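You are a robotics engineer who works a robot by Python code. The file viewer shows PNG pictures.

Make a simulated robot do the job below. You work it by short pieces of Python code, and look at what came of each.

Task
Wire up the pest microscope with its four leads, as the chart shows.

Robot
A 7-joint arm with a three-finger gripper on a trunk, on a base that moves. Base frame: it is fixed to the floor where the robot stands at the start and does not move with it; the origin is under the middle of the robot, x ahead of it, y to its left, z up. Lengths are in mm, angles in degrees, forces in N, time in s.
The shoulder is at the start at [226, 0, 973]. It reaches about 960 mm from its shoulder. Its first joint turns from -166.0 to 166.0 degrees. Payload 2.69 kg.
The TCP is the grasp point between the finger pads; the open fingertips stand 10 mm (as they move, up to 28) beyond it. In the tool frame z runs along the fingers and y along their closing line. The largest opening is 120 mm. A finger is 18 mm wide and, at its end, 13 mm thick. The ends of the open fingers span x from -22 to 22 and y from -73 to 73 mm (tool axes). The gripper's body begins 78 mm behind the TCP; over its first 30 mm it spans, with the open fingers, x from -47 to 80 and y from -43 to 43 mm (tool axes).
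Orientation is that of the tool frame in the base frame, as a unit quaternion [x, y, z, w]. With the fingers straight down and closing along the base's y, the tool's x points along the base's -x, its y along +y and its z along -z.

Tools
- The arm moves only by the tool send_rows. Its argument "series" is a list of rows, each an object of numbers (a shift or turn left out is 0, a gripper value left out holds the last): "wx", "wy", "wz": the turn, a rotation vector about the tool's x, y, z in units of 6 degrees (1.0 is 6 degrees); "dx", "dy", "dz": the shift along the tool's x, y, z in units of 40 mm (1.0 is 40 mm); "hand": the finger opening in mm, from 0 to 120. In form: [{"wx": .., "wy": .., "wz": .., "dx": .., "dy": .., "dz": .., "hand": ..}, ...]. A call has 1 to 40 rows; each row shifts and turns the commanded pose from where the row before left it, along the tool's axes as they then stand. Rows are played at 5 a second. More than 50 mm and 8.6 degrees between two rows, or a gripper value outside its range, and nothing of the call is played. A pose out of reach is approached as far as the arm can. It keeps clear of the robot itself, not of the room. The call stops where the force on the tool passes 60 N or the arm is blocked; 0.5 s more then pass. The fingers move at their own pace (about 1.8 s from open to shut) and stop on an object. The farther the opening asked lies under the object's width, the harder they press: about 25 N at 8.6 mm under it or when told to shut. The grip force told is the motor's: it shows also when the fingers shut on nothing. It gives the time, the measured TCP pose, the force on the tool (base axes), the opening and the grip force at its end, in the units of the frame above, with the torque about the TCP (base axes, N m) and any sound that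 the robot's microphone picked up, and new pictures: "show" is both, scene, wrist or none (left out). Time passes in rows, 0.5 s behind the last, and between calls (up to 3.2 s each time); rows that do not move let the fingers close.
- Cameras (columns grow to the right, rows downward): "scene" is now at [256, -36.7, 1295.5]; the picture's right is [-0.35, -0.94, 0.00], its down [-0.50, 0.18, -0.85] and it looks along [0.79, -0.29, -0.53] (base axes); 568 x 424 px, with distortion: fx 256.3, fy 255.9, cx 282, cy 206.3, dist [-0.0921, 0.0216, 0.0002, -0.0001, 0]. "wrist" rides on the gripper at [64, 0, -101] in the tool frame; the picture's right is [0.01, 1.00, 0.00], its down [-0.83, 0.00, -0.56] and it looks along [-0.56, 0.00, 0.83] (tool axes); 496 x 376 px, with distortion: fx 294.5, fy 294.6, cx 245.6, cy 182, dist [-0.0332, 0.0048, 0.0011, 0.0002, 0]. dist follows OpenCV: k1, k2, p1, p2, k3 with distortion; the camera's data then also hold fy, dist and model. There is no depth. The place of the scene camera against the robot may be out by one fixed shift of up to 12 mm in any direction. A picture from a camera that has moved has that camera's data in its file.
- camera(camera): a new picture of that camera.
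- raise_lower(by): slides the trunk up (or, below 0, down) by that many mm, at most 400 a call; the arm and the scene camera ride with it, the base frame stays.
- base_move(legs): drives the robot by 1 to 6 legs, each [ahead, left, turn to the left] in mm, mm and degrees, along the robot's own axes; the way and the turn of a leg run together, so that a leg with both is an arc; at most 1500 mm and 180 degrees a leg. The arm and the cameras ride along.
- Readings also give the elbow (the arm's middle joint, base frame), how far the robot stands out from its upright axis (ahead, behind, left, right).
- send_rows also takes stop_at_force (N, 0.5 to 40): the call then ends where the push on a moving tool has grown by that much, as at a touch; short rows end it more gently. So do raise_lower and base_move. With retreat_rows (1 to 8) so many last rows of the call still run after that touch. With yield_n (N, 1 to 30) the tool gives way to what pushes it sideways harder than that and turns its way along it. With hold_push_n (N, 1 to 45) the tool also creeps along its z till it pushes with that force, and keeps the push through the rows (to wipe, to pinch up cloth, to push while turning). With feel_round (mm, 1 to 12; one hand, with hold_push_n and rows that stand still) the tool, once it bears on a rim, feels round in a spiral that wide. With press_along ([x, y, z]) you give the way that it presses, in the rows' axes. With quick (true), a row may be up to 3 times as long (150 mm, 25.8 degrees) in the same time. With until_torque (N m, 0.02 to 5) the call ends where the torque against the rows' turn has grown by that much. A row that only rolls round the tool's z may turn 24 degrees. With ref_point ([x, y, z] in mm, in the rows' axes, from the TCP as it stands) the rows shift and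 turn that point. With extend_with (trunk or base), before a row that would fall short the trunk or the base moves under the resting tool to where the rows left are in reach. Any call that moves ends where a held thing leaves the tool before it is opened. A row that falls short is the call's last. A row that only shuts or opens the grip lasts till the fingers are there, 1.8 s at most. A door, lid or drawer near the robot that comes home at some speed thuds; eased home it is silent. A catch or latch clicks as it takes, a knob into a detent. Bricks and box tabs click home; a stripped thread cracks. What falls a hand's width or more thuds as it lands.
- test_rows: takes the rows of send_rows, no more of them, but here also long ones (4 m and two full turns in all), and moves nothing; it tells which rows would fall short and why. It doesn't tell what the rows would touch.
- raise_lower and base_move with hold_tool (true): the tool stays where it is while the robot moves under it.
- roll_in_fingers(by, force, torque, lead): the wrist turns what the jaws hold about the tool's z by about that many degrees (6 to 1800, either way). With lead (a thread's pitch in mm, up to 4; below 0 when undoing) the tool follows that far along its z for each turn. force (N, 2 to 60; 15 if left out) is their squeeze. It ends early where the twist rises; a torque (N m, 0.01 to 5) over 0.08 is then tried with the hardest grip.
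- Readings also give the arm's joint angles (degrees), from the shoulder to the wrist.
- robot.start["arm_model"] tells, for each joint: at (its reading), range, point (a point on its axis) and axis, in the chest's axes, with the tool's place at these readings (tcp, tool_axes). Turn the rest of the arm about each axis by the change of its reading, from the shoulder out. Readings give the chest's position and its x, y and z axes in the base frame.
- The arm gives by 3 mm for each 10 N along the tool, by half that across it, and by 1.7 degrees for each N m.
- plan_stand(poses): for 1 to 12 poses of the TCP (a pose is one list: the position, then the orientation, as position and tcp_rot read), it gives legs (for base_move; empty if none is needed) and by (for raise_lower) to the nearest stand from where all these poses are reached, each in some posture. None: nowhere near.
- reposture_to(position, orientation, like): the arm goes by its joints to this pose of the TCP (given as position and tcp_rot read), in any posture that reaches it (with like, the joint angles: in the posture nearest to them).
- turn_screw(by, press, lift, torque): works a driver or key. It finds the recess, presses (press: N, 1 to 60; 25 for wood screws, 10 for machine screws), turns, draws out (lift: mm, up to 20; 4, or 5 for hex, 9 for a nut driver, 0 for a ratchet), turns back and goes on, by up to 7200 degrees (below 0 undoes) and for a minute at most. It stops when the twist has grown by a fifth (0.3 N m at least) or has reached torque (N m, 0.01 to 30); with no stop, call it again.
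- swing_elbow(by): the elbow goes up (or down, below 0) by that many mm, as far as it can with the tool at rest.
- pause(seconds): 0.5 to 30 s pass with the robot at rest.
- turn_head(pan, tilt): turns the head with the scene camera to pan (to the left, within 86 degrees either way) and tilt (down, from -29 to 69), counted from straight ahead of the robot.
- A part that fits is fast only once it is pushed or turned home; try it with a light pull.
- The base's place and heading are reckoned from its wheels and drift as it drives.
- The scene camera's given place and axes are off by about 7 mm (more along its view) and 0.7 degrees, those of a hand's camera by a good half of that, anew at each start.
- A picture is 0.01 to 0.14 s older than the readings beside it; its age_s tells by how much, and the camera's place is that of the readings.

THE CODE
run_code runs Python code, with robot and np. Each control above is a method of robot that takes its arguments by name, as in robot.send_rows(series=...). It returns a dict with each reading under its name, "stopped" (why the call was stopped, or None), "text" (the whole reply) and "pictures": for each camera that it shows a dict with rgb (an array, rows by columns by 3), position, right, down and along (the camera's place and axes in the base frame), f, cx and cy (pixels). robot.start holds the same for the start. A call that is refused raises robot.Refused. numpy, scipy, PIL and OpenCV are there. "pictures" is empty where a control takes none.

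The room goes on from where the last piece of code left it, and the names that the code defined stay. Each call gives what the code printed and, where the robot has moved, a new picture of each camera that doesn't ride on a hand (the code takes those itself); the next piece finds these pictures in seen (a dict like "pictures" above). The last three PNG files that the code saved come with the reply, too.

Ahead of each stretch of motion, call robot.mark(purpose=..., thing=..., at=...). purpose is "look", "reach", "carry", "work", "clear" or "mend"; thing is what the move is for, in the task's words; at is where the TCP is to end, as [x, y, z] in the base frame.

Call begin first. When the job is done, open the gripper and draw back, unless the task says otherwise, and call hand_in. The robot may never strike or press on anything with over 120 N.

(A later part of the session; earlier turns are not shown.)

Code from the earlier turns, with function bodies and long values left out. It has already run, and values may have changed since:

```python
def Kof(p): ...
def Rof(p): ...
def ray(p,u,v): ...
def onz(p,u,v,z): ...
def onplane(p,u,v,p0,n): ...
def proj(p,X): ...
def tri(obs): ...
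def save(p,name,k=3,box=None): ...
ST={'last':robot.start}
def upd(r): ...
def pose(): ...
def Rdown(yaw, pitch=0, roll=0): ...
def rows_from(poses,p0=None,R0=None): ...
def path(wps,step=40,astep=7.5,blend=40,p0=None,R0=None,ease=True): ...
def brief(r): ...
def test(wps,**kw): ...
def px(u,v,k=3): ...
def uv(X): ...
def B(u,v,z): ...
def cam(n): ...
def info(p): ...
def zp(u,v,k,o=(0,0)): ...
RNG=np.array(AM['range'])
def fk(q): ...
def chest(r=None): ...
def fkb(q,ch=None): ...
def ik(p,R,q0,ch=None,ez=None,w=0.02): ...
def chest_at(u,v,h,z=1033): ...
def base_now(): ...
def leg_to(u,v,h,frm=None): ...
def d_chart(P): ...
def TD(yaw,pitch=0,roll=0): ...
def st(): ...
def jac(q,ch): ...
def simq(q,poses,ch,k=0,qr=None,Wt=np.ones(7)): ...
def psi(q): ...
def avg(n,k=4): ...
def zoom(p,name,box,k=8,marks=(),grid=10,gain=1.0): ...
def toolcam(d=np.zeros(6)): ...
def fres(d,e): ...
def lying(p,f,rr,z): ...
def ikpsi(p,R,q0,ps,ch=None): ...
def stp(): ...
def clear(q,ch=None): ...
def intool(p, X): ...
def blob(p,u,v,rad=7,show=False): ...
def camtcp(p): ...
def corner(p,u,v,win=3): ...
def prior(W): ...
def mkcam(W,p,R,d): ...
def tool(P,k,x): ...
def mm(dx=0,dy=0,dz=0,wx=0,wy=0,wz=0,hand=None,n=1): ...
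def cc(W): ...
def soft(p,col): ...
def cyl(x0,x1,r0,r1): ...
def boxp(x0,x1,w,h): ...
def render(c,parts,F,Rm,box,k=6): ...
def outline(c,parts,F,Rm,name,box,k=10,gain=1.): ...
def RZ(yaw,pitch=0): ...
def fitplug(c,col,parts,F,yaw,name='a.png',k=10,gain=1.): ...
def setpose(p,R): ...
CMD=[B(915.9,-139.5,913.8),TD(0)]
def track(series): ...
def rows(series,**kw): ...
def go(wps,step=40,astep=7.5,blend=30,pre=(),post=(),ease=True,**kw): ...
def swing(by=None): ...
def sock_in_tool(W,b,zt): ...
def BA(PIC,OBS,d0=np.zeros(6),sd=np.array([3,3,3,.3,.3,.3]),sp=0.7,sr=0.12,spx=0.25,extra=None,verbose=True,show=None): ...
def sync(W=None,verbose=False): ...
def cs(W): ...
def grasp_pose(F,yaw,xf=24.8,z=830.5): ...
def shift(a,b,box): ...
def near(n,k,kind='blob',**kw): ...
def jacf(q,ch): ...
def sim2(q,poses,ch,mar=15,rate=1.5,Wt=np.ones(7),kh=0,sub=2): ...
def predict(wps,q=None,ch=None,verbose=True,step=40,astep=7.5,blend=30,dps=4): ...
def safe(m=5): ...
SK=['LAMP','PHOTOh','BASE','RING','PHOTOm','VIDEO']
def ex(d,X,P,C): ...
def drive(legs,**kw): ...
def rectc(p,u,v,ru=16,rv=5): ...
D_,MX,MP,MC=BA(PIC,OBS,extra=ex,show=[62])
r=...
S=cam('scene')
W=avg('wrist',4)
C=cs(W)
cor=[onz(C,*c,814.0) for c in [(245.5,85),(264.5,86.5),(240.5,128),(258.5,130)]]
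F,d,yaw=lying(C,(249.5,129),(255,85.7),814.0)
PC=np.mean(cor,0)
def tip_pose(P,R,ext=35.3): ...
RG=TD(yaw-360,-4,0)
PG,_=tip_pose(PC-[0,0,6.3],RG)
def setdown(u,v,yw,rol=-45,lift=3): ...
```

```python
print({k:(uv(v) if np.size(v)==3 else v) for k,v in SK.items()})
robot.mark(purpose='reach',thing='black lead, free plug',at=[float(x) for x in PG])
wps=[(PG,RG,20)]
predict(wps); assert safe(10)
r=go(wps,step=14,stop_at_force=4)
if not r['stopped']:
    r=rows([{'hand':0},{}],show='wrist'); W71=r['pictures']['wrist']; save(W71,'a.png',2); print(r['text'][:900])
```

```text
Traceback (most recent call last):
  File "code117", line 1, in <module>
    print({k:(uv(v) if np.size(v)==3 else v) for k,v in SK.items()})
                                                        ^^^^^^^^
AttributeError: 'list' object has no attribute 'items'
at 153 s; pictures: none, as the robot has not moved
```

```python
print(SK)
robot.mark(purpose='reach',thing='black lead, free plug',at=[float(x) for x in PG])
wps=[(PG,RG,20)]
predict(wps); assert safe(10)
r=go(wps,step=14,stop_at_force=4)
if not r['stopped']:
    r=rows([{'hand':0},{}],show='wrist'); W71=r['pictures']['wrist']; save(W71,'a.png',2); print(r['text'][:900])
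```

```text
['LAMP', 'PHOTOh', 'BASE', 'RING', 'PHOTOm', 'VIDEO', 'SCREEN']
end [ 82. 103. -88. 127. -83.  84.  99.] psi 79 min {'up': 220, 'fore': 28, 'wr': 27, 'cam': 49, 'lim': 14, 'err': 0, 'worst': 28}
stopped: None | clock: 155.5 | position: [812.4, -107.3, 842.8] | tcp_rot: [0.824, -0.565, 0.027, 0.017] | force: [0.0, -0.2, 0.2] | moment: [0.0, 0.03, 0.01] | grip_width: 20.1 | gripper_force: 0.1 | joint angles: [82.1, 103.3, -88.5, 127.2, -82.1, 83.5, 99.0] | elbow: [479.6, -246.0, 1114.4]
  > joints allow a turn about the tool's z of: [70.0, -270.0]
uvz [812.15 109.19 842.8 ] yaw 126.3 pitch -3.7 elbow [ 527.28 -111.82 1114.4 ] {'up': 223, 'fore': 29, 'wr': 26, 'cam': 73} chest z 1030.2
psi 78.7
cmd [813.02 108.32 842.91] diff [-0.87  0.87 -0.11] [ 0.37 -0.01  0.09]
stopped: None | clock: 156.4 | position: [812.1, -108.8, 842.6] | tcp_rot: [0.824, -0.565, 0.027, 0.017] | force: [0.0, -0.3, 0.4] | moment: [-0.01, 0.01, 0.02] | grip_width: 11.8 | gripper_force: 25.0 | joint angles: [82.2, 103.3, -88.5, 127.2, -82.1, 83.5, 98.8] | elbow: [479.6, -246.0, 1114.4]
  > mean force: [-0.19, 0.14, 0.02]
  > joints allow a turn about the tool's z of: [70.0, -270.0]
uvz [812.25 107.67 842.6 ] yaw 126.3 pitch -3.7 elbow [ 527.28 -111.82 1114.4 ] {'up': 223, 'fore': 28, 'wr': 25, 'cam': 73} chest z 1030.2
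psi 78.7
cmd [813.02 108.32 842.91] diff [-0.77 -0.66 -0.31] [ 0.37 -0.01  0.09]
clock: 156.4
position: [812.1, -108.8, 842.6]
tcp_rot: [0.824, -0.565, 0.027, 0.017]
force: [0.0, -0.3, 0.4]
mean force: [-0.19, 0.14, 0.02]
moment: [-0.01, 0.01, 0.02]
grip_width: 11.8
gripper_force: 25.0
joint angles: [82.2, 103.3, -88.5, 127.2, -82.1, 83.5, 98.8]
elbow: [479.6, -246.0, 1114.4]
joints allow a turn about the tool's z of: [70.0, -270.0]
trunk travel left (down, up): [-607.0, 6.0]
robot x, y, heading: [270.7, 171.2, -14.7]
stands out: [654.0, 306.0, 306.0, 417.0]
chest position: [388.8, 136.7, 1030.2]
chest axes: [[0.9662, -0.2578, 0.0], [0.2578, 0.9662, 0.0], [0.0, 0.0, 1.0]]
head pan, tilt: [-8.1, 52.0]
at 156 s; pictures: scene, a.png
```

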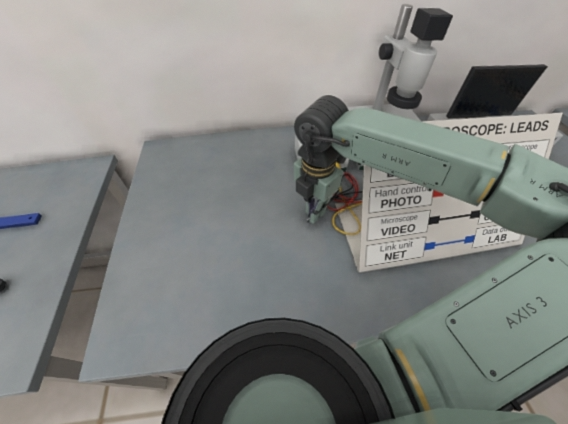

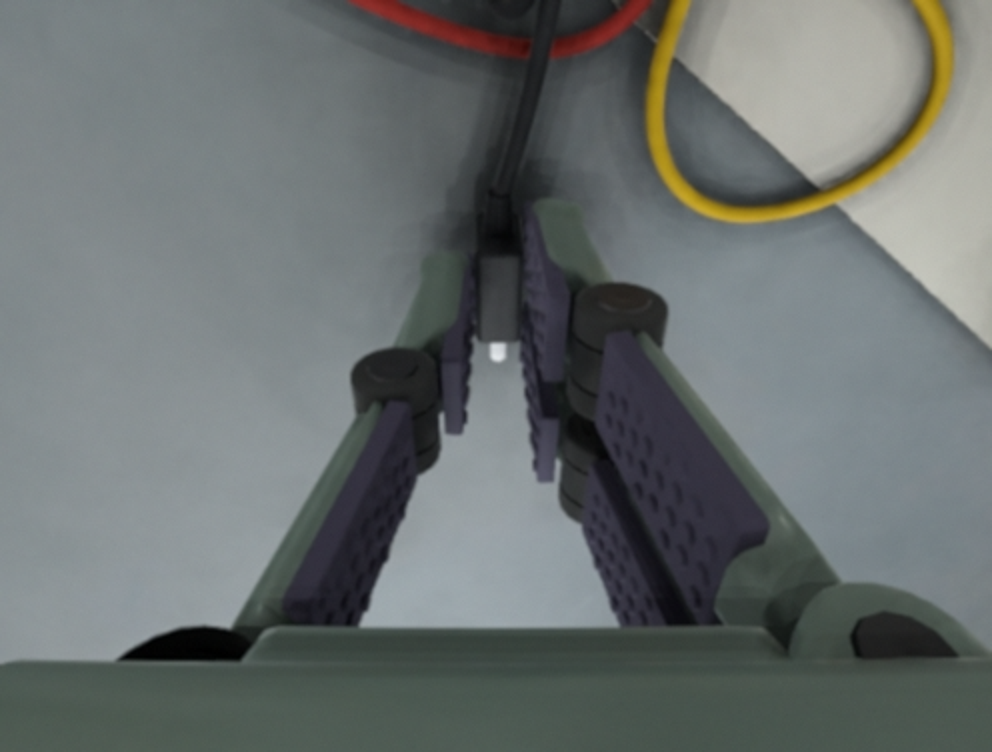

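```python
for k in SK:
    try: print(k,uv(MX[k]))
    except Exception as e: print(k,type(MX),e); break
for (u,v,z,yw) in [(905,120,920,-90),(905,100,930,-90),(900,110,925,-75)]:
    wps=[(PG+[0,0,30],RG,0),(B(860,125,z-5),TD(-185),0),(B(u-5,v+8,z),TD(-130),0),(B(u,v,z),TD(yw),0)]
    q=predict(wps,blend=20)
    mins={}
    for bv in range(236,-420,-15):
        c=clear(q,chest_at(215.7,bv,0,1030))
        for k,x in c.items(): mins[k]=min(mins.get(k,1e9),round(x))
    print('drive',mins, 'elbow',uv(fkb(q)[2][3]))
```

```text
LAMP [957.44  10.12 828.58]
PHOTOh [956.51  70.17 828.6 ]
BASE [958.87 -92.88 828.71]
RING [ 959.78 -150.15  828.55]
PHOTOm [ 960.66 -208.43  828.62]
VIDEO [ 961.48 -266.56  828.61]
SCREEN [ 963.21 -390.71  828.6 ]
end [ 67.  98. -78. 105. -79. 100. -50.] psi 91 min {'up': 133, 'fore': 33, 'wr': 25, 'cam': 64, 'lim': 15, 'err': 0, 'worst': 25}
drive {'up': 132, 'fore': 33, 'wr': 46, 'cam': 82} elbow [ 610.81  -79.24 1087.19]
end [ 69.  99. -77. 103. -78. 100. -53.] psi 90 min {'up': 147, 'fore': 38, 'wr': 25, 'cam': 64, 'lim': 15, 'err': 0, 'worst': 36}
drive {'up': 145, 'fore': 43, 'wr': 46, 'cam': 81} elbow [ 600.65  -82.88 1095.98]
end [ 69.  99. -77. 105. -78. 100. -66.] psi 91 min {'up': 143, 'fore': 38, 'wr': 25, 'cam': 64, 'lim': 15, 'err': 0, 'worst': 32}
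drive {'up': 142, 'fore': 39, 'wr': 41, 'cam': 54} elbow [ 601.94  -83.12 1091.49]
at 156 s; pictures: none, as the robot has not moved
```

```python
u,v,z,yw=905,110,922,-90
wps=[(PG+[0,0,30],RG,0),(B(860,125,z-5),TD(-185),0),(B(u-5,v+8,z),TD(-130),0),(B(u,v,z),TD(yw),0)]
predict(wps,blend=20); assert safe(10)
robot.mark(purpose='carry',thing='black lead, free plug',at=[float(x) for x in B(890,-480,845)])
r=go(wps,blend=20,show='wrist'); W72=r['pictures']['wrist']; save(W72,'a.png',2)
```

```text
end [ 68.  98. -78. 104. -79. 100. -52.] psi 91 min {'up': 138, 'fore': 36, 'wr': 25, 'cam': 64, 'lim': 15, 'err': 0, 'worst': 27}
stopped: None | clock: 161.1 | position: [902.1, -131.1, 922.7] | tcp_rot: [0.796, 0.606, 0.001, 0.0] | force: [-1.0, 0.0, -0.4] | moment: [0.01, 0.02, -0.04] | grip_width: 12.5 | gripper_force: 25.1 | joint angles: [68.3, 98.8, -77.5, 104.2, -78.2, 99.7, -51.7] | elbow: [564.1, -238.8, 1089.5]
  > joints allow a turn about the tool's z of: [230.0, -120.0]
uvz [904.95 109.72 922.7 ] yaw -90.3 pitch -0.1 elbow [ 606.95  -82.74 1089.5 ] {'up': 140, 'fore': 37, 'wr': 66, 'cam': 180} chest z 1027.2
psi 90.6
cmd [905. 110. 922.] diff [-0.05 -0.28  0.7 ] [ 0.07 -0.09 -0.25]
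at 161 s; pictures: scene, a.png
```

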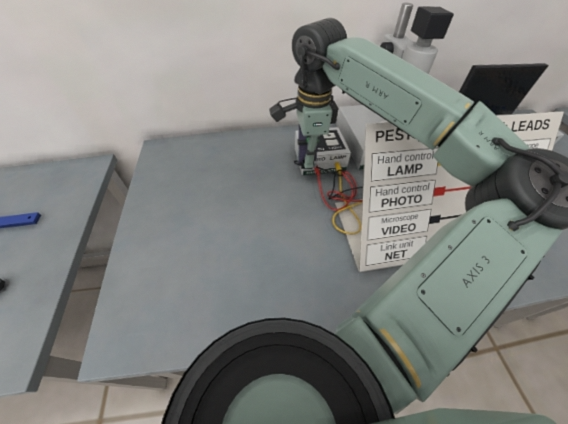

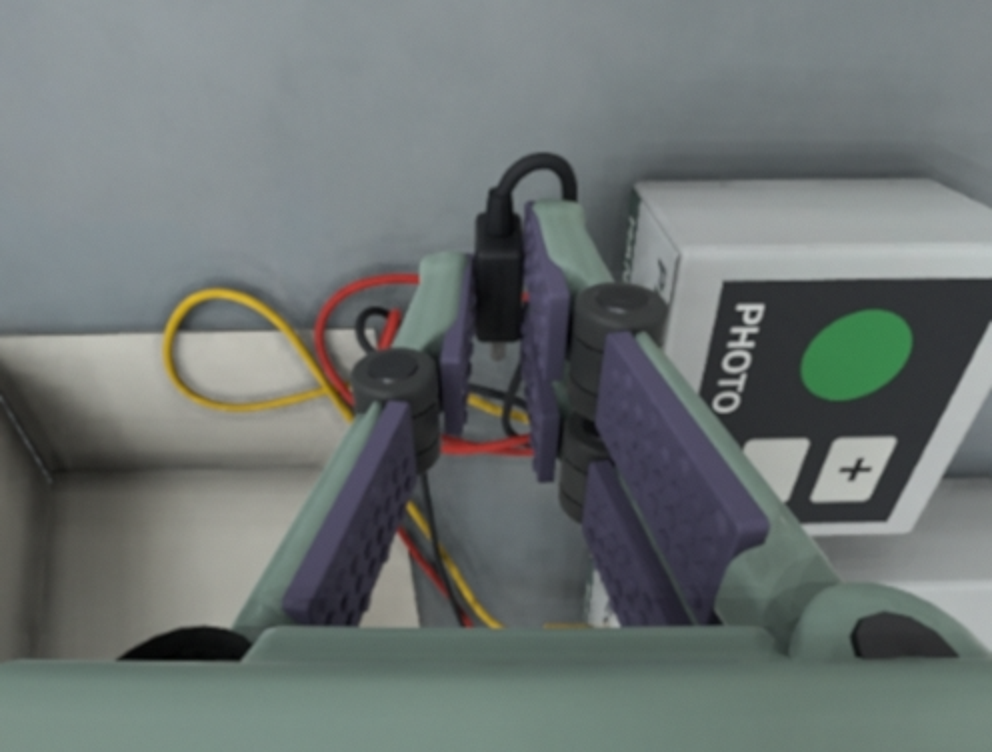

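```python
W72=avg('wrist',6); S72=avg('scene',6)
zoom(W72,'a.png',(140,110,330,320),5,gain=1.4)
zoom(S72,'b.png',(285,140,375,245),10,gain=1.2)
zoom(W71,'c.png',(150,0,350,100),5,gain=1.5)
```

```text
at 161 s; pictures: a.png, b.png, c.png
```

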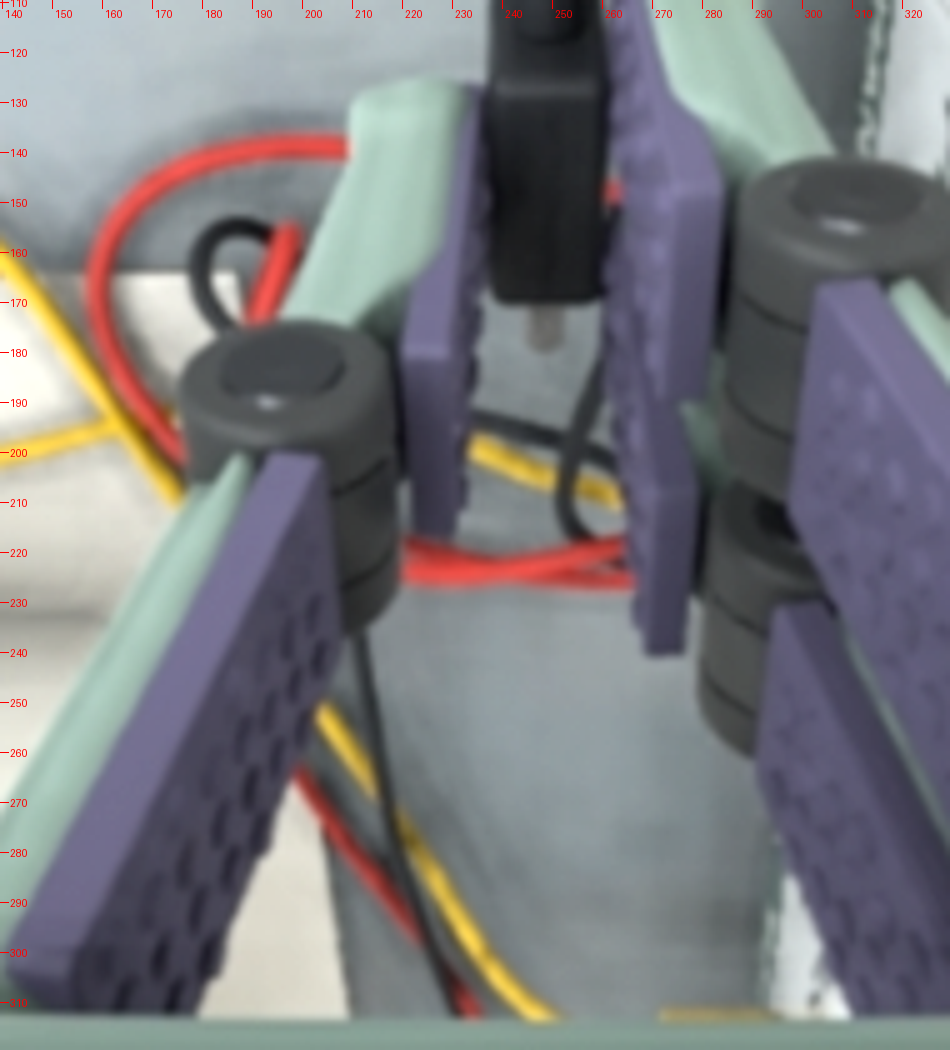

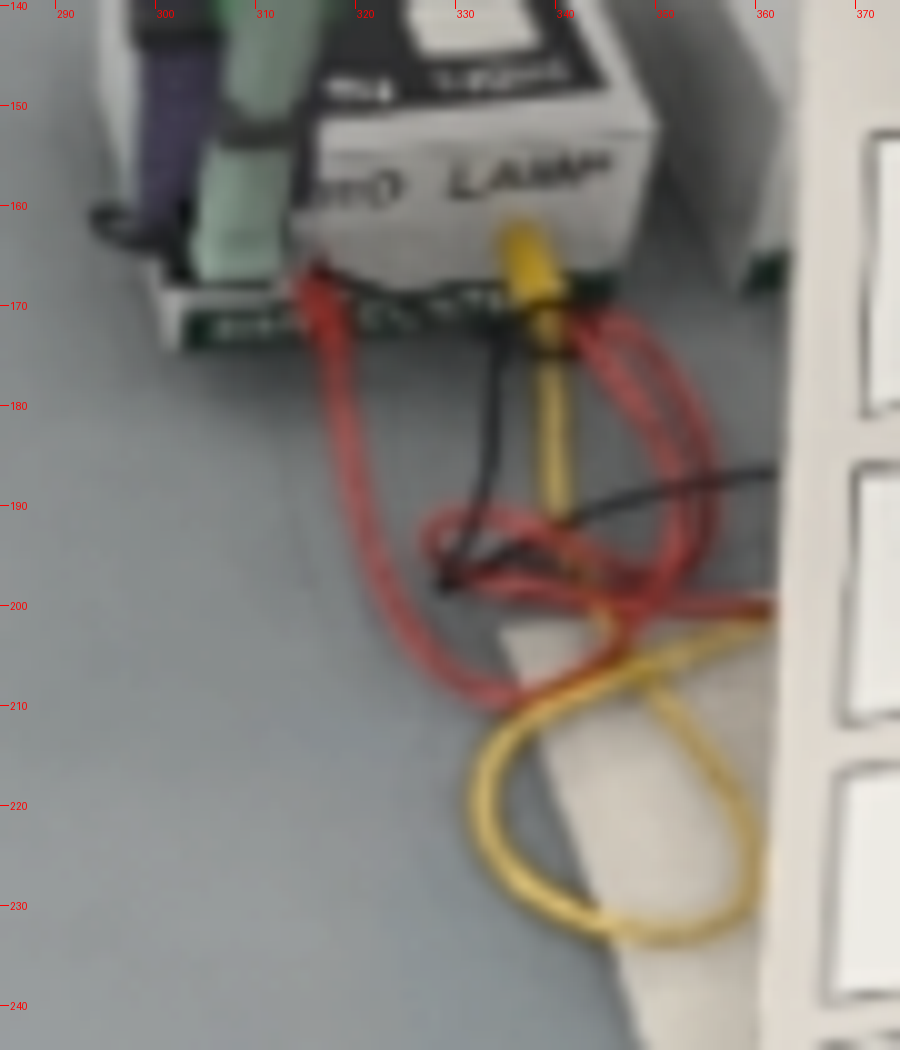

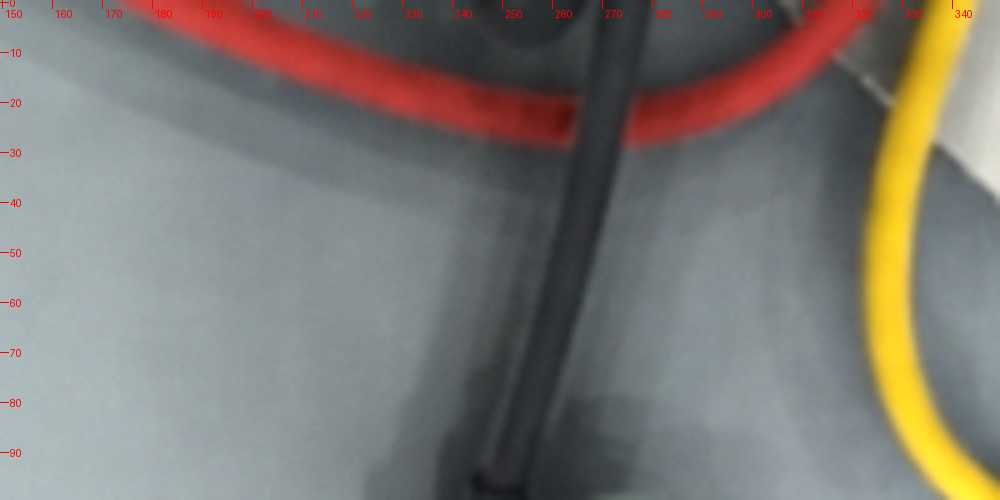

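```python
q0=np.array(ST['last']['joint angles'])
for bv in (-330,-360,-400):
    ch=chest_at(215.7,bv,0,1028); p0,R0,_=fkb(q0,ch); print('base',bv,'tool',uv(p0))
    for (u,v,yw) in [(885,-470,-30),(885,-480,-45),(885,-490,-60),(885,-460,-10)]:
        p,R=setdown(u,v,yw,rol=45); print(' ',u,v,yw,end=' ')
        q=predict([(p+[0,0,15],R,0),(p,R,0)],q=q0,ch=ch,blend=10)
        print('      cam',uv(p+R.apply([90,0,-115])),'wrist',uv(p+R.apply([0,0,-220])))
    for v in (-457,-520):
        print('  insert',v,end=' ');predict([(B(925,v,861),TD(0),0)],q=q0,ch=ch)
```

```text
base -330 tool [ 906.27 -456.57  923.4 ]
  885 -470 -30 end [  94.   63.  -74.  112.  -78.   82. -135.] psi 121 min {'up': 218, 'fore': 103, 'wr': 61, 'cam': 37, 'lim': 17, 'err': 0, 'worst': 103}
      cam [ 756.5  -512.57  919.35] wrist [ 797.32 -621.87  993.59]
  885 -480 -45 end [ 100.   64.  -78.  120.  -85.   74. -120.] psi 119 min {'up': 218, 'fore': 97, 'wr': 58, 'cam': 36, 'lim': 17, 'err': 0, 'worst': 97}
      cam [ 749.86 -487.86  919.35] wrist [ 761.   -604.    993.59]
  885 -490 -60 end [ 105.   66.  -82.  128.  -96.   67. -102.] psi 115 min {'up': 219, 'fore': 90, 'wr': 54, 'cam': 34, 'lim': 18, 'err': 0, 'worst': 90}
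      cam [ 752.43 -462.62  919.35] wrist [ 733.13 -577.68  993.59]
  885 -460 -10 end [  84.   65.  -71.  100.  -71.   94. -153.] psi 121 min {'up': 208, 'fore': 108, 'wr': 64, 'cam': 39, 'lim': 17, 'err': 0, 'worst': 108}
      cam [ 778.81 -543.95  919.35] wrist [ 854.55 -632.7   993.59]
  insert -457 end [  66.   91.  -81.  103.  -87.   99. -143.] psi 95 min {'up': 197, 'fore': 92, 'wr': 67, 'cam': 50, 'lim': 15, 'err': 0, 'worst': 92}
  insert -520 end [  71.   91.  -81.   99.  -88.   99. -152.] psi 95 min {'up': 210, 'fore': 110, 'wr': 68, 'cam': 57, 'lim': 15, 'err': 0, 'worst': 110}
base -360 tool [ 906.27 -486.57  923.4 ]
  885 -470 -30 end [  93.   63.  -75.  116.  -79.   80. -131.] psi 120 min {'up': 227, 'fore': 121, 'wr': 81, 'cam': 51, 'lim': 17, 'err': 0, 'worst': 121}
      cam [ 756.5  -512.57  919.35] wrist [ 797.32 -621.87  993.59]
  885 -480 -45 end [  99.   64.  -79.  124.  -88.   72. -116.] psi 118 min {'up': 227, 'fore': 114, 'wr': 77, 'cam': 49, 'lim': 17, 'err': 0, 'worst': 114}
      cam [ 749.86 -487.86  919.35] wrist [ 761.   -604.    993.59]
  885 -490 -60 end [104.  67. -83. 132. -99.  65. -96.] psi 114 min {'up': 228, 'fore': 107, 'wr': 72, 'cam': 47, 'lim': 15, 'err': 0, 'worst': 107}
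      cam [ 752.43 -462.62  919.35] wrist [ 733.13 -577.68  993.59]
  885 -460 -10 end [  83.   64.  -72.  104.  -72.   91. -149.] psi 121 min {'up': 216, 'fore': 128, 'wr': 84, 'cam': 53, 'lim': 17, 'err': 0, 'worst': 128}
      cam [ 778.81 -543.95  919.35] wrist [ 854.55 -632.7   993.59]
  insert -457 end [  63.   91.  -81.  104.  -87.   99. -139.] psi 95 min {'up': 203, 'fore': 96, 'wr': 82, 'cam': 56, 'lim': 15, 'err': 0, 'worst': 95}
  insert -520 end [  69.   91.  -81.  101.  -87.   99. -147.] psi 95 min {'up': 216, 'fore': 130, 'wr': 87, 'cam': 65, 'lim': 15, 'err': 0, 'worst': 130}
base -400 tool [ 906.27 -526.57  923.4 ]
  885 -470 -30 end [  91.   63.  -77.  120.  -82.   77. -126.] psi 119 min {'up': 239, 'fore': 146, 'wr': 108, 'cam': 74, 'lim': 17, 'err': 0, 'worst': 146}
      cam [ 756.5  -512.57  919.35] wrist [ 797.32 -621.87  993.59]
  885 -480 -45 end [  97.   65.  -81.  128.  -91.   69. -109.] psi 116 min {'up': 239, 'fore': 138, 'wr': 103, 'cam': 71, 'lim': 17, 'err': 0, 'worst': 138}
      cam [ 749.86 -487.86  919.35] wrist [ 761.   -604.    993.59]
  885 -490 -60 end [ 101.   69.  -86.  136. -104.   63.  -88.] psi 111 min {'up': 240, 'fore': 128, 'wr': 97, 'cam': 66, 'lim': 11, 'err': 0, 'worst': 128}
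      cam [ 752.43 -462.62  919.35] wrist [ 733.13 -577.68  993.59]
  885 -460 -10 end [  82.   63.  -73.  109.  -73.   88. -144.] psi 121 min {'up': 229, 'fore': 153, 'wr': 113, 'cam': 77, 'lim': 17, 'err': 0, 'worst': 153}
      cam [ 778.81 -543.95  919.35] wrist [ 854.55 -632.7   993.59]
  insert -457 end [  59.   91.  -81.  106.  -86.   98. -133.] psi 94 min {'up': 213, 'fore': 100, 'wr': 82, 'cam': 69, 'lim': 15, 'err': 0, 'worst': 99}
  insert -520 end [  65.   91.  -81.  103.  -87.   99. -142.] psi 95 min {'up': 226, 'fore': 143, 'wr': 117, 'cam': 84, 'lim': 15, 'err': 0, 'worst': 143}
at 161 s; pictures: none, as the robot has not moved
```

```python
leg=leg_to(215.7,-360,0); print(leg)
r=drive([leg],stop_at_force=4)
print(r['text'][:400])
W73=avg('wrist',4); save(W73,'a.png',2)
```

```text
[-3.224259129743189, -596.1091394251636, -0.481527198489852]
stopped: None | clock: 173.3 | position: [744.2, -704.6, 922.7] | tcp_rot: [0.796, 0.605, 0.002, -0.001] | force: [0.3, 0.4, 0.3] | moment: [0.02, 0.0, 0.01] | grip_width: 11.9 | gripper_force: 24.9 | joint angles: [68.3, 98.8, -77.5, 104.2, -78.2, 99.7, -51.8] | elbow: [404.7, -810.1, 1085.1]
uvz [ 902.75 -485.12  922.7 ] yaw -90.3 pitch -0.3 elbow [ 602.72 -675.85 1085.1 ] {'up': 228, 'fore': 128, 'wr': 82, 'cam': 76} chest z 1026.9
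psi 90.6
base [ 211.17 -357.79    0.  ] 0.08152719848985157
clock: 173.3
position: [744.2, -704.6, 922.7]
tcp_rot: [0.796, 0.605, 0.002, -0.001]
force: [0.3, 0.4, 0.3]
moment: [0.02, 0.0, 0.01]
grip_width: 11.9
gripper_force: 24.9
joint angles: [68.3, 98.8, -77.5, 104.2, -78.2, 99.7, -51.8]
elbow: [404.7, -810.1, 1085.1]
trunk travel left (down, up): [-605.0, 9.0]
robot x, y, heading: [110.1, -400.6, -15.1]
stands out: [741.0, 306.0, 306.0, 385.0]
chest po
at 173 s; pictures: scene, a.png
```

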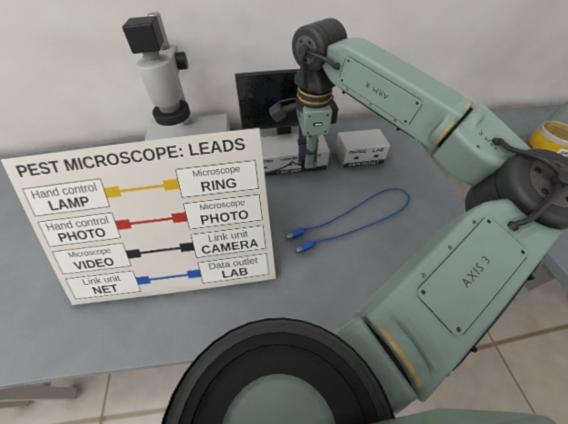

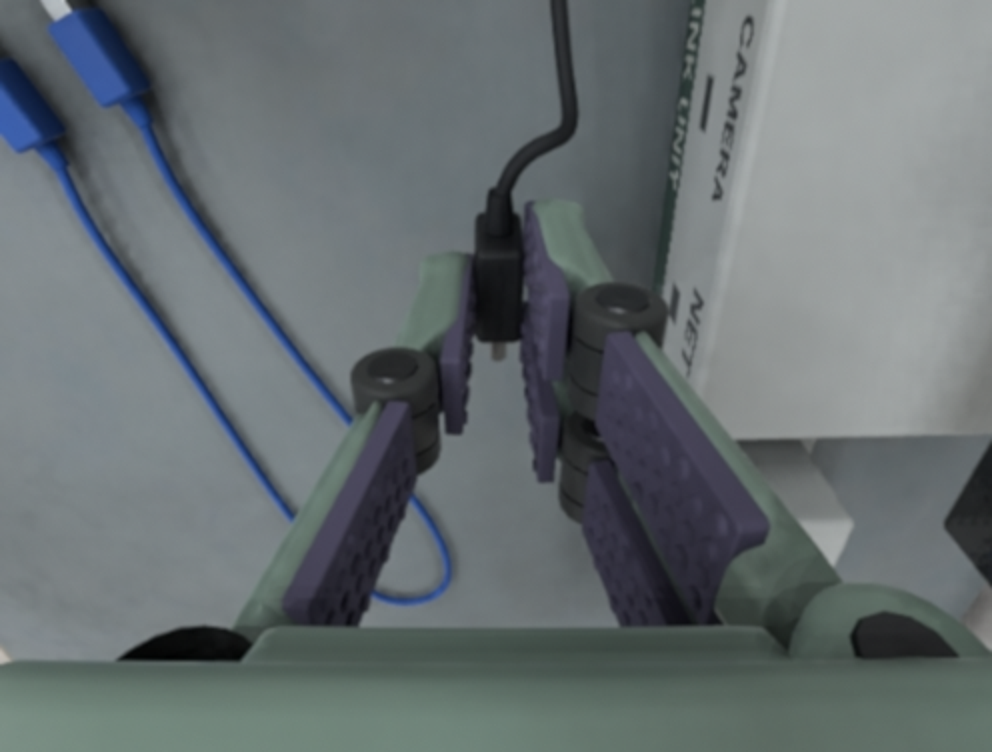

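```python
W73=avg('wrist',6); S73=avg('scene',8); sync(W73)
zoom(W73,'a.png',(310,0,400,200),6,gain=1.2)
zoom(W73,'b.png',(0,0,100,100),10,gain=1.2)
zoom(S73,'c.png',(250,115,420,265),7,gain=1.2)
C73=cs(W73)
for n,p_ in [('CAMERA',(353,51.5)),('NET',(337,153))]: print(n,uv(onz(C73,*p_,828.5)))
for p_ in [(40,10),(63,48),(5,35),(22,72),(75,75),(120,145),(175,210),(224,280),(200,300),(147,258),(100,190),(35,95)]: print(p_,uv(onz(C73,*p_,797)))
for p_ in [(280,0),(284,55)]: print('black',uv(onz(C73,*p_,797)))
```

```text
sync [-0.05 -0.56  0.45] [ 0.1  -0.07  0.07] -> [ 902.7  -485.68  923.15]
CAMERA [ 968.1  -451.71  828.5 ]
NET [ 969.68 -523.06  828.5 ]
(40, 10) [ 761.45 -428.55  797.  ]
(63, 48) [ 769.41 -452.94  797.  ]
(5, 35) [ 730.31 -443.41  797.  ]
(22, 72) [ 732.27 -469.05  797.  ]
(75, 75) [ 772.31 -472.05  797.  ]
(120, 145) [ 793.01 -530.96  797.  ]
(175, 210) [ 830.86 -602.49  797.  ]
(224, 280) [ 874.6  -709.35  797.  ]
(200, 300) [ 842.4  -748.44  797.  ]
(147, 258) [ 789.82 -671.21  797.  ]
(100, 190) [ 762.58 -577.98  797.  ]
(35, 95) [ 735.52 -486.69  797.  ]
black [ 924.19 -424.85  797.  ]
black [ 929.07 -459.43  797.  ]
at 173 s; pictures: a.png, b.png, c.png
```

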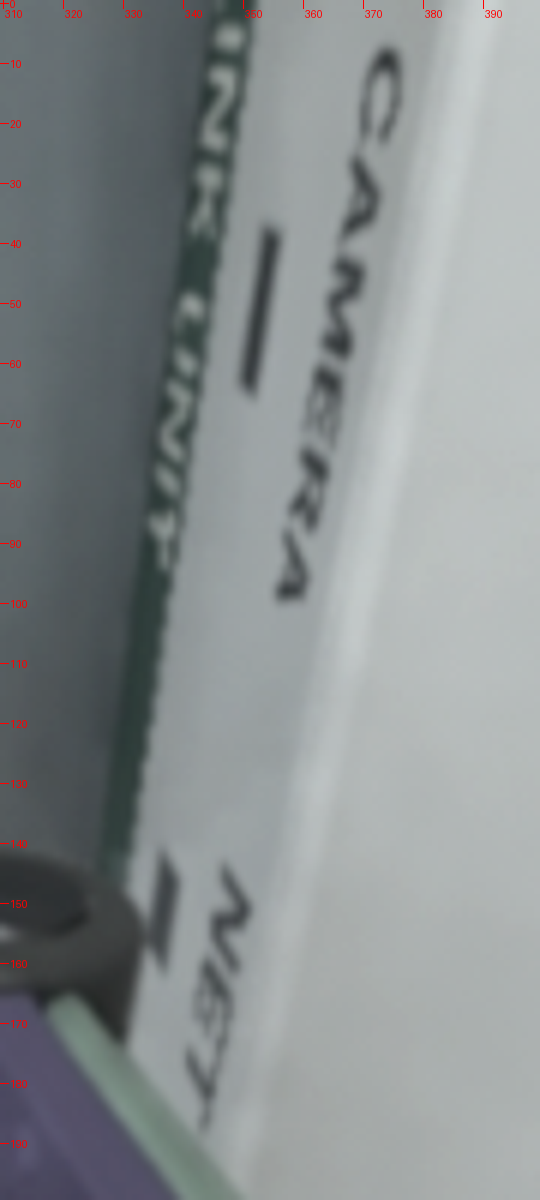

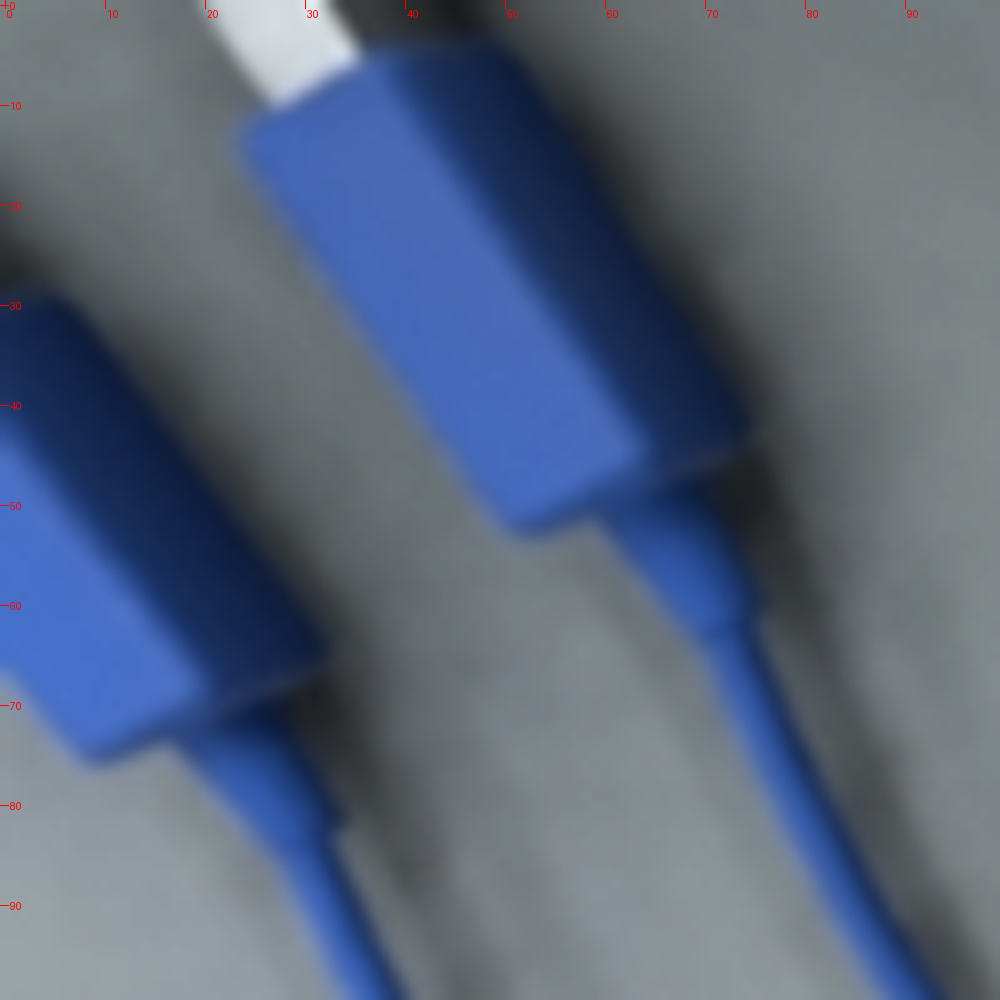

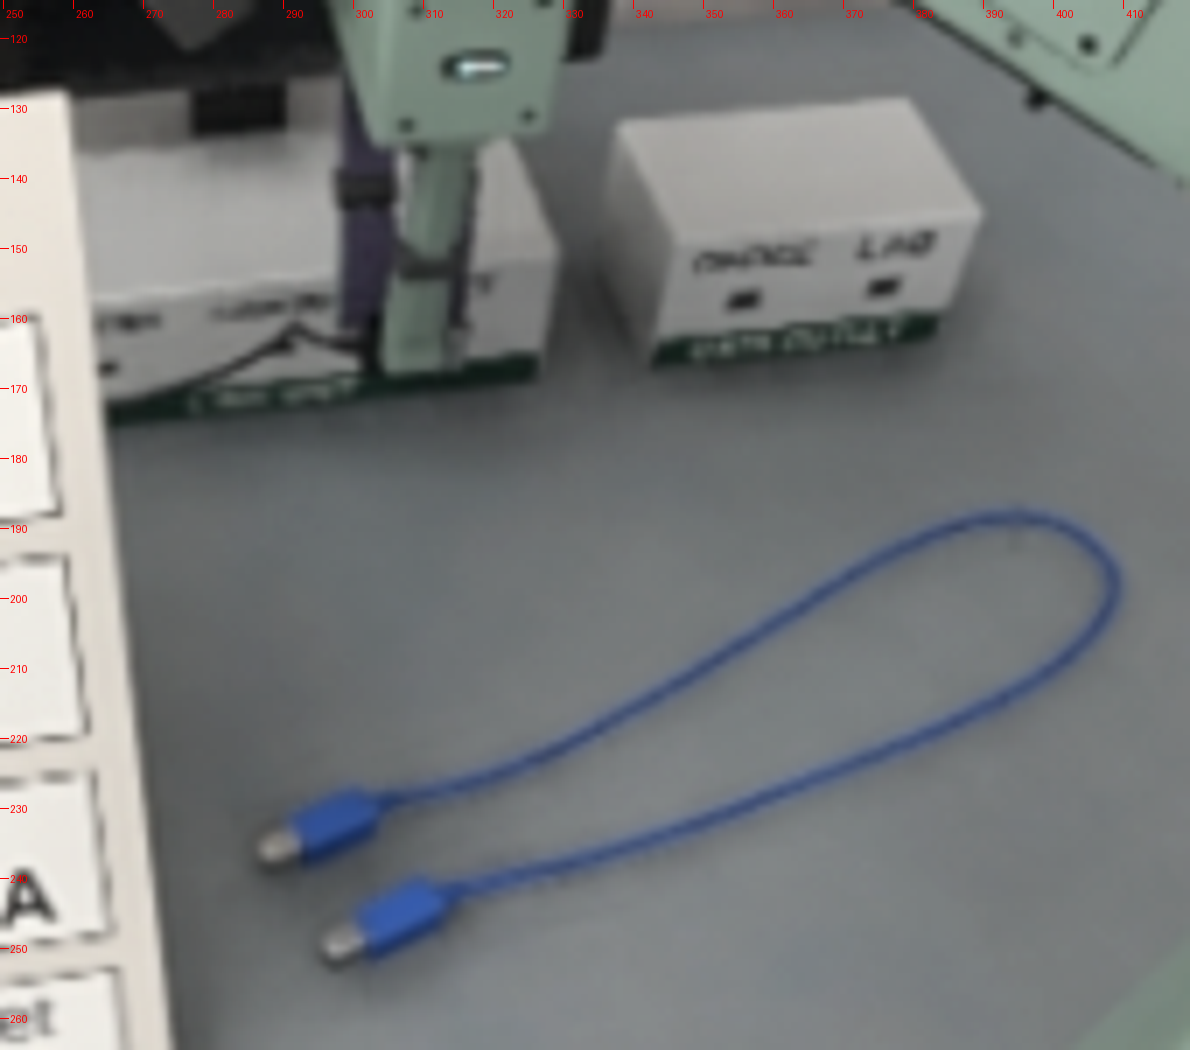

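```python
for (u,v,yw) in [(888,-465,-30),(890,-460,-20),(885,-470,-40)]:
    p,R=setdown(u,v,yw,rol=45,lift=8)
    q=predict([(p+[0,0,18],R,0),(p,R,0)],blend=10)
    pts=fkb(q)[2]; print([uv(x).round() for x in pts])
    ps=path([(p+[0,0,18],R,0),(p,R,0)],40,7.5,10,CMD[0],CMD[1])
    print('cam u max',max(uv(a+b.apply([90,y,-115]))[0] for a,b,_ in ps for y in (-20,20)),'body',max(uv(a+b.apply([x,y,-78]))[0] for a,b,_ in ps for x in(-47,80) for y in (-43,43)), 'body z',min(uv(p+R.apply([x,y,-78]))[2] for x in(-47,80) for y in (-43,43)))
zoom(W73,'a.png',(205,85,300,200),9,gain=2.0)
```

```text
end [  91.   63.  -75.  115.  -79.   80. -130.] psi 120 min {'up': 230, 'fore': 119, 'wr': 78, 'cam': 47, 'lim': 17, 'err': 0, 'worst': 119}
[array([ 438., -360., 1127.]), array([ 438., -360., 1027.]), array([ 436., -456.,  979.]), array([ 465., -687.,  874.]), array([ 580., -688.,  910.]), array([ 795., -626., 1009.]), array([ 820., -583.,  960.])]
cam u max 913.7179915534299 body 943.7740232309445 body z 867.7787715681361
end [  86.   64.  -72.  109.  -75.   85. -140.] psi 121 min {'up': 225, 'fore': 123, 'wr': 80, 'cam': 49, 'lim': 17, 'err': 0, 'worst': 123}
[array([ 438., -360., 1127.]), array([ 438., -360., 1027.]), array([ 445., -456.,  979.]), array([ 493., -685.,  878.]), array([ 609., -690.,  912.]), array([ 826., -635., 1010.]), array([ 843., -589.,  960.])]
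cam u max 914.258468590346 body 944.5654712849363 body z 867.7787715681361
end [  96.   64.  -77.  121.  -85.   74. -120.] psi 119 min {'up': 230, 'fore': 115, 'wr': 75, 'cam': 46, 'lim': 17, 'err': 0, 'worst': 115}
[array([ 438., -360., 1127.]), array([ 438., -360., 1027.]), array([ 428., -456.,  979.]), array([ 438., -688.,  875.]), array([ 553., -685.,  911.]), array([ 765., -613., 1009.]), array([ 797., -575.,  960.])]
cam u max 913.0587782006429 body 942.7955730593112 body z 867.7787715681361
at 173 s; pictures: a.png
```

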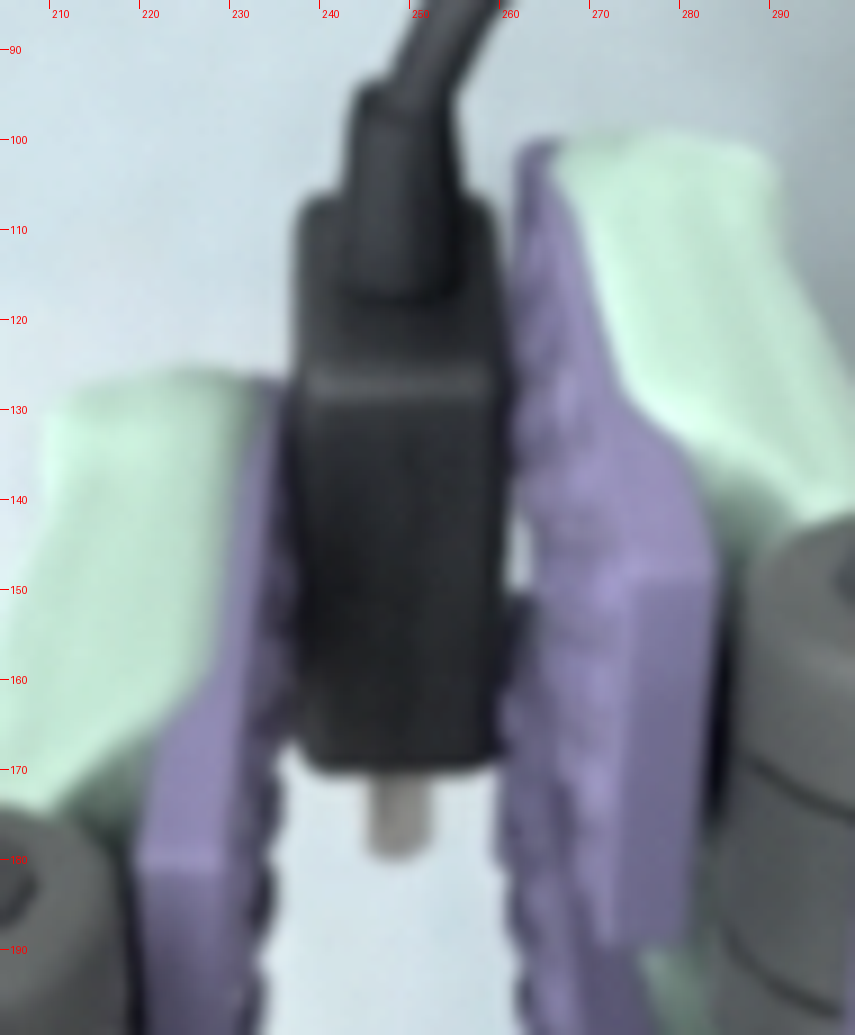

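```python
p,R=setdown(888,-465,-30,rol=45,lift=7)
wps=[(p+[0,0,18],R,0),(p,R,0)]
predict(wps,blend=10); assert safe(10)
robot.mark(purpose='carry',thing='black lead, free plug (lay it flat)',at=[float(x) for x in p-[0,0,7]])
r=go(wps,blend=10,post=[{},{}],show='wrist'); W74=r['pictures']['wrist']; save(W74,'a.png',2)
```

```text
end [  91.   63.  -75.  115.  -80.   80. -130.] psi 120 min {'up': 230, 'fore': 119, 'wr': 78, 'cam': 47, 'lim': 17, 'err': 0, 'worst': 119}
stopped: None | clock: 176.1 | position: [722.0, -693.7, 842.2] | tcp_rot: [0.356, 0.853, 0.353, 0.147] | force: [0.4, 0.4, -0.9] | moment: [-0.01, -0.05, -0.03] | grip_width: 12.3 | gripper_force: 24.8 | joint angles: [91.6, 63.6, -75.0, 115.2, -79.5, 79.3, -130.2] | elbow: [268.5, -782.3, 875.1]
  > mean force: [0.04, 0.0, -1.07]
  > joints allow a turn about the tool's z of: [330.0, -40.0]
uvz [ 878.47 -480.41  842.2 ] yaw -30.1 pitch -0.0 elbow [ 464.   -684.68  875.1 ] {'up': 234, 'fore': 201, 'wr': 131, 'cam': 105} chest z 1027.0
psi 120.0
cmd [ 878.1  -482.15  842.03] diff [0.37 1.73 0.17] [-0.01  0.06 -0.11]
at 176 s; pictures: scene, a.png
```

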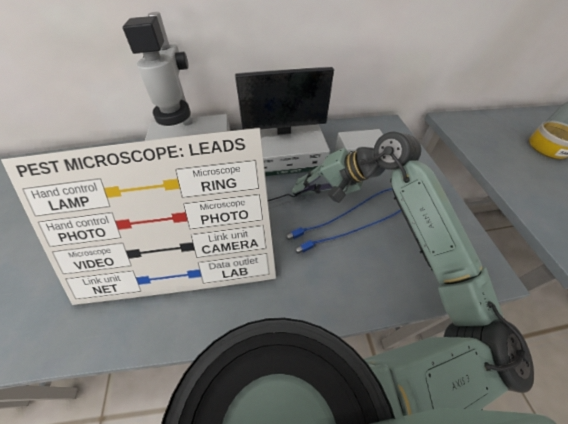

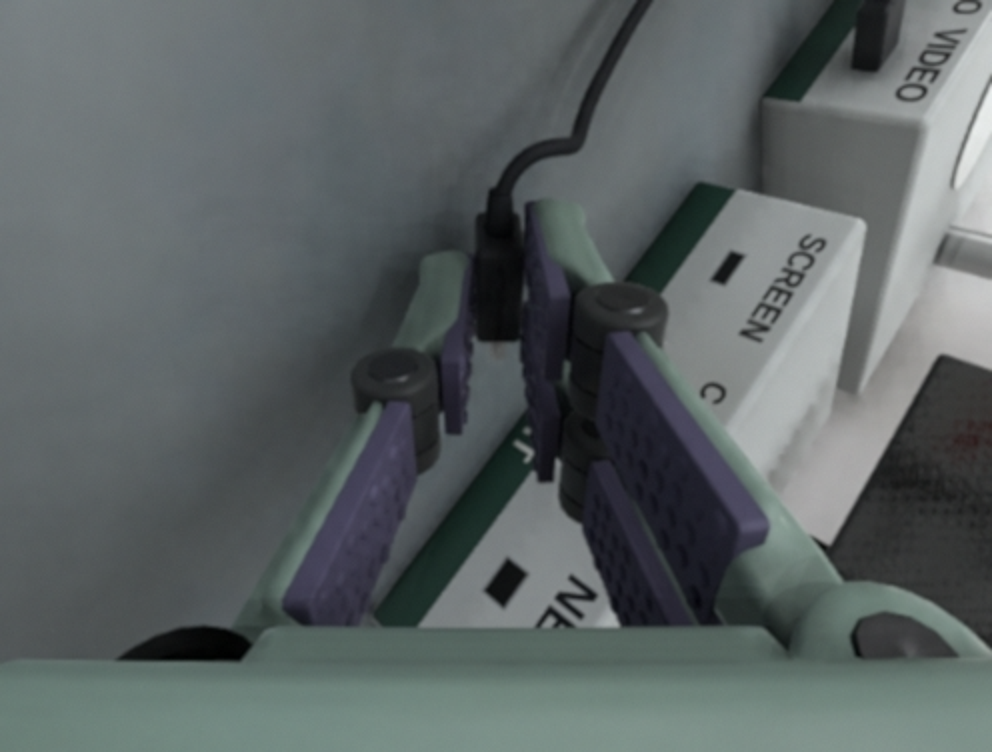

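```python
sync(W74)
zoom(W74,'b.png',(380,0,480,70),8,gain=1.3)
zoom(W74,'c.png',(225,265,285,315),14,gain=1.3)
d=CMD[1].inv().apply([0,0,-11])
r=rows(mm(*d,n=8),stop_at_force=2,show='wrist'); W75=r['pictures']['wrist']; zoom(W75,'a.png',(180,60,320,200),7,gain=1.6)
```

```text
sync [ 0.12  0.62 -0.01] [ 0.02  0.01 -0.07] -> [ 878.22 -481.52  842.02]
stopped: stopped in row 7: the force on the tool changed by as much as was asked; the commanded pose now lies on the row's line, as far along as the tool got | clock: 178.1 | position: [719.2, -695.9, 835.3] | tcp_rot: [0.356, 0.853, 0.353, 0.148] | force: [1.6, -0.6, 0.0] | moment: [0.0, -0.04, -0.06] | grip_width: 12.3 | gripper_force: 25.2 | joint angles: [92.0, 63.0, -75.8, 115.1, -80.1, 79.1, -130.8] | elbow: [266.4, -781.6, 871.7]
  > joints allow a turn about the tool's z of: [330.0, -40.0]
uvz [ 876.34 -483.27  835.3 ] yaw -30.2 pitch 0.1 elbow [ 461.79 -684.56  871.7 ] {'up': 233, 'fore': 202, 'wr': 134, 'cam': 107} chest z 1026.9
psi 120.1
CMD reset
cmd [ 876.34 -483.27  835.3 ] diff [0. 0. 0.] [0. 0. 0.]
at 178 s; pictures: scene, b.png, c.png, a.png
```

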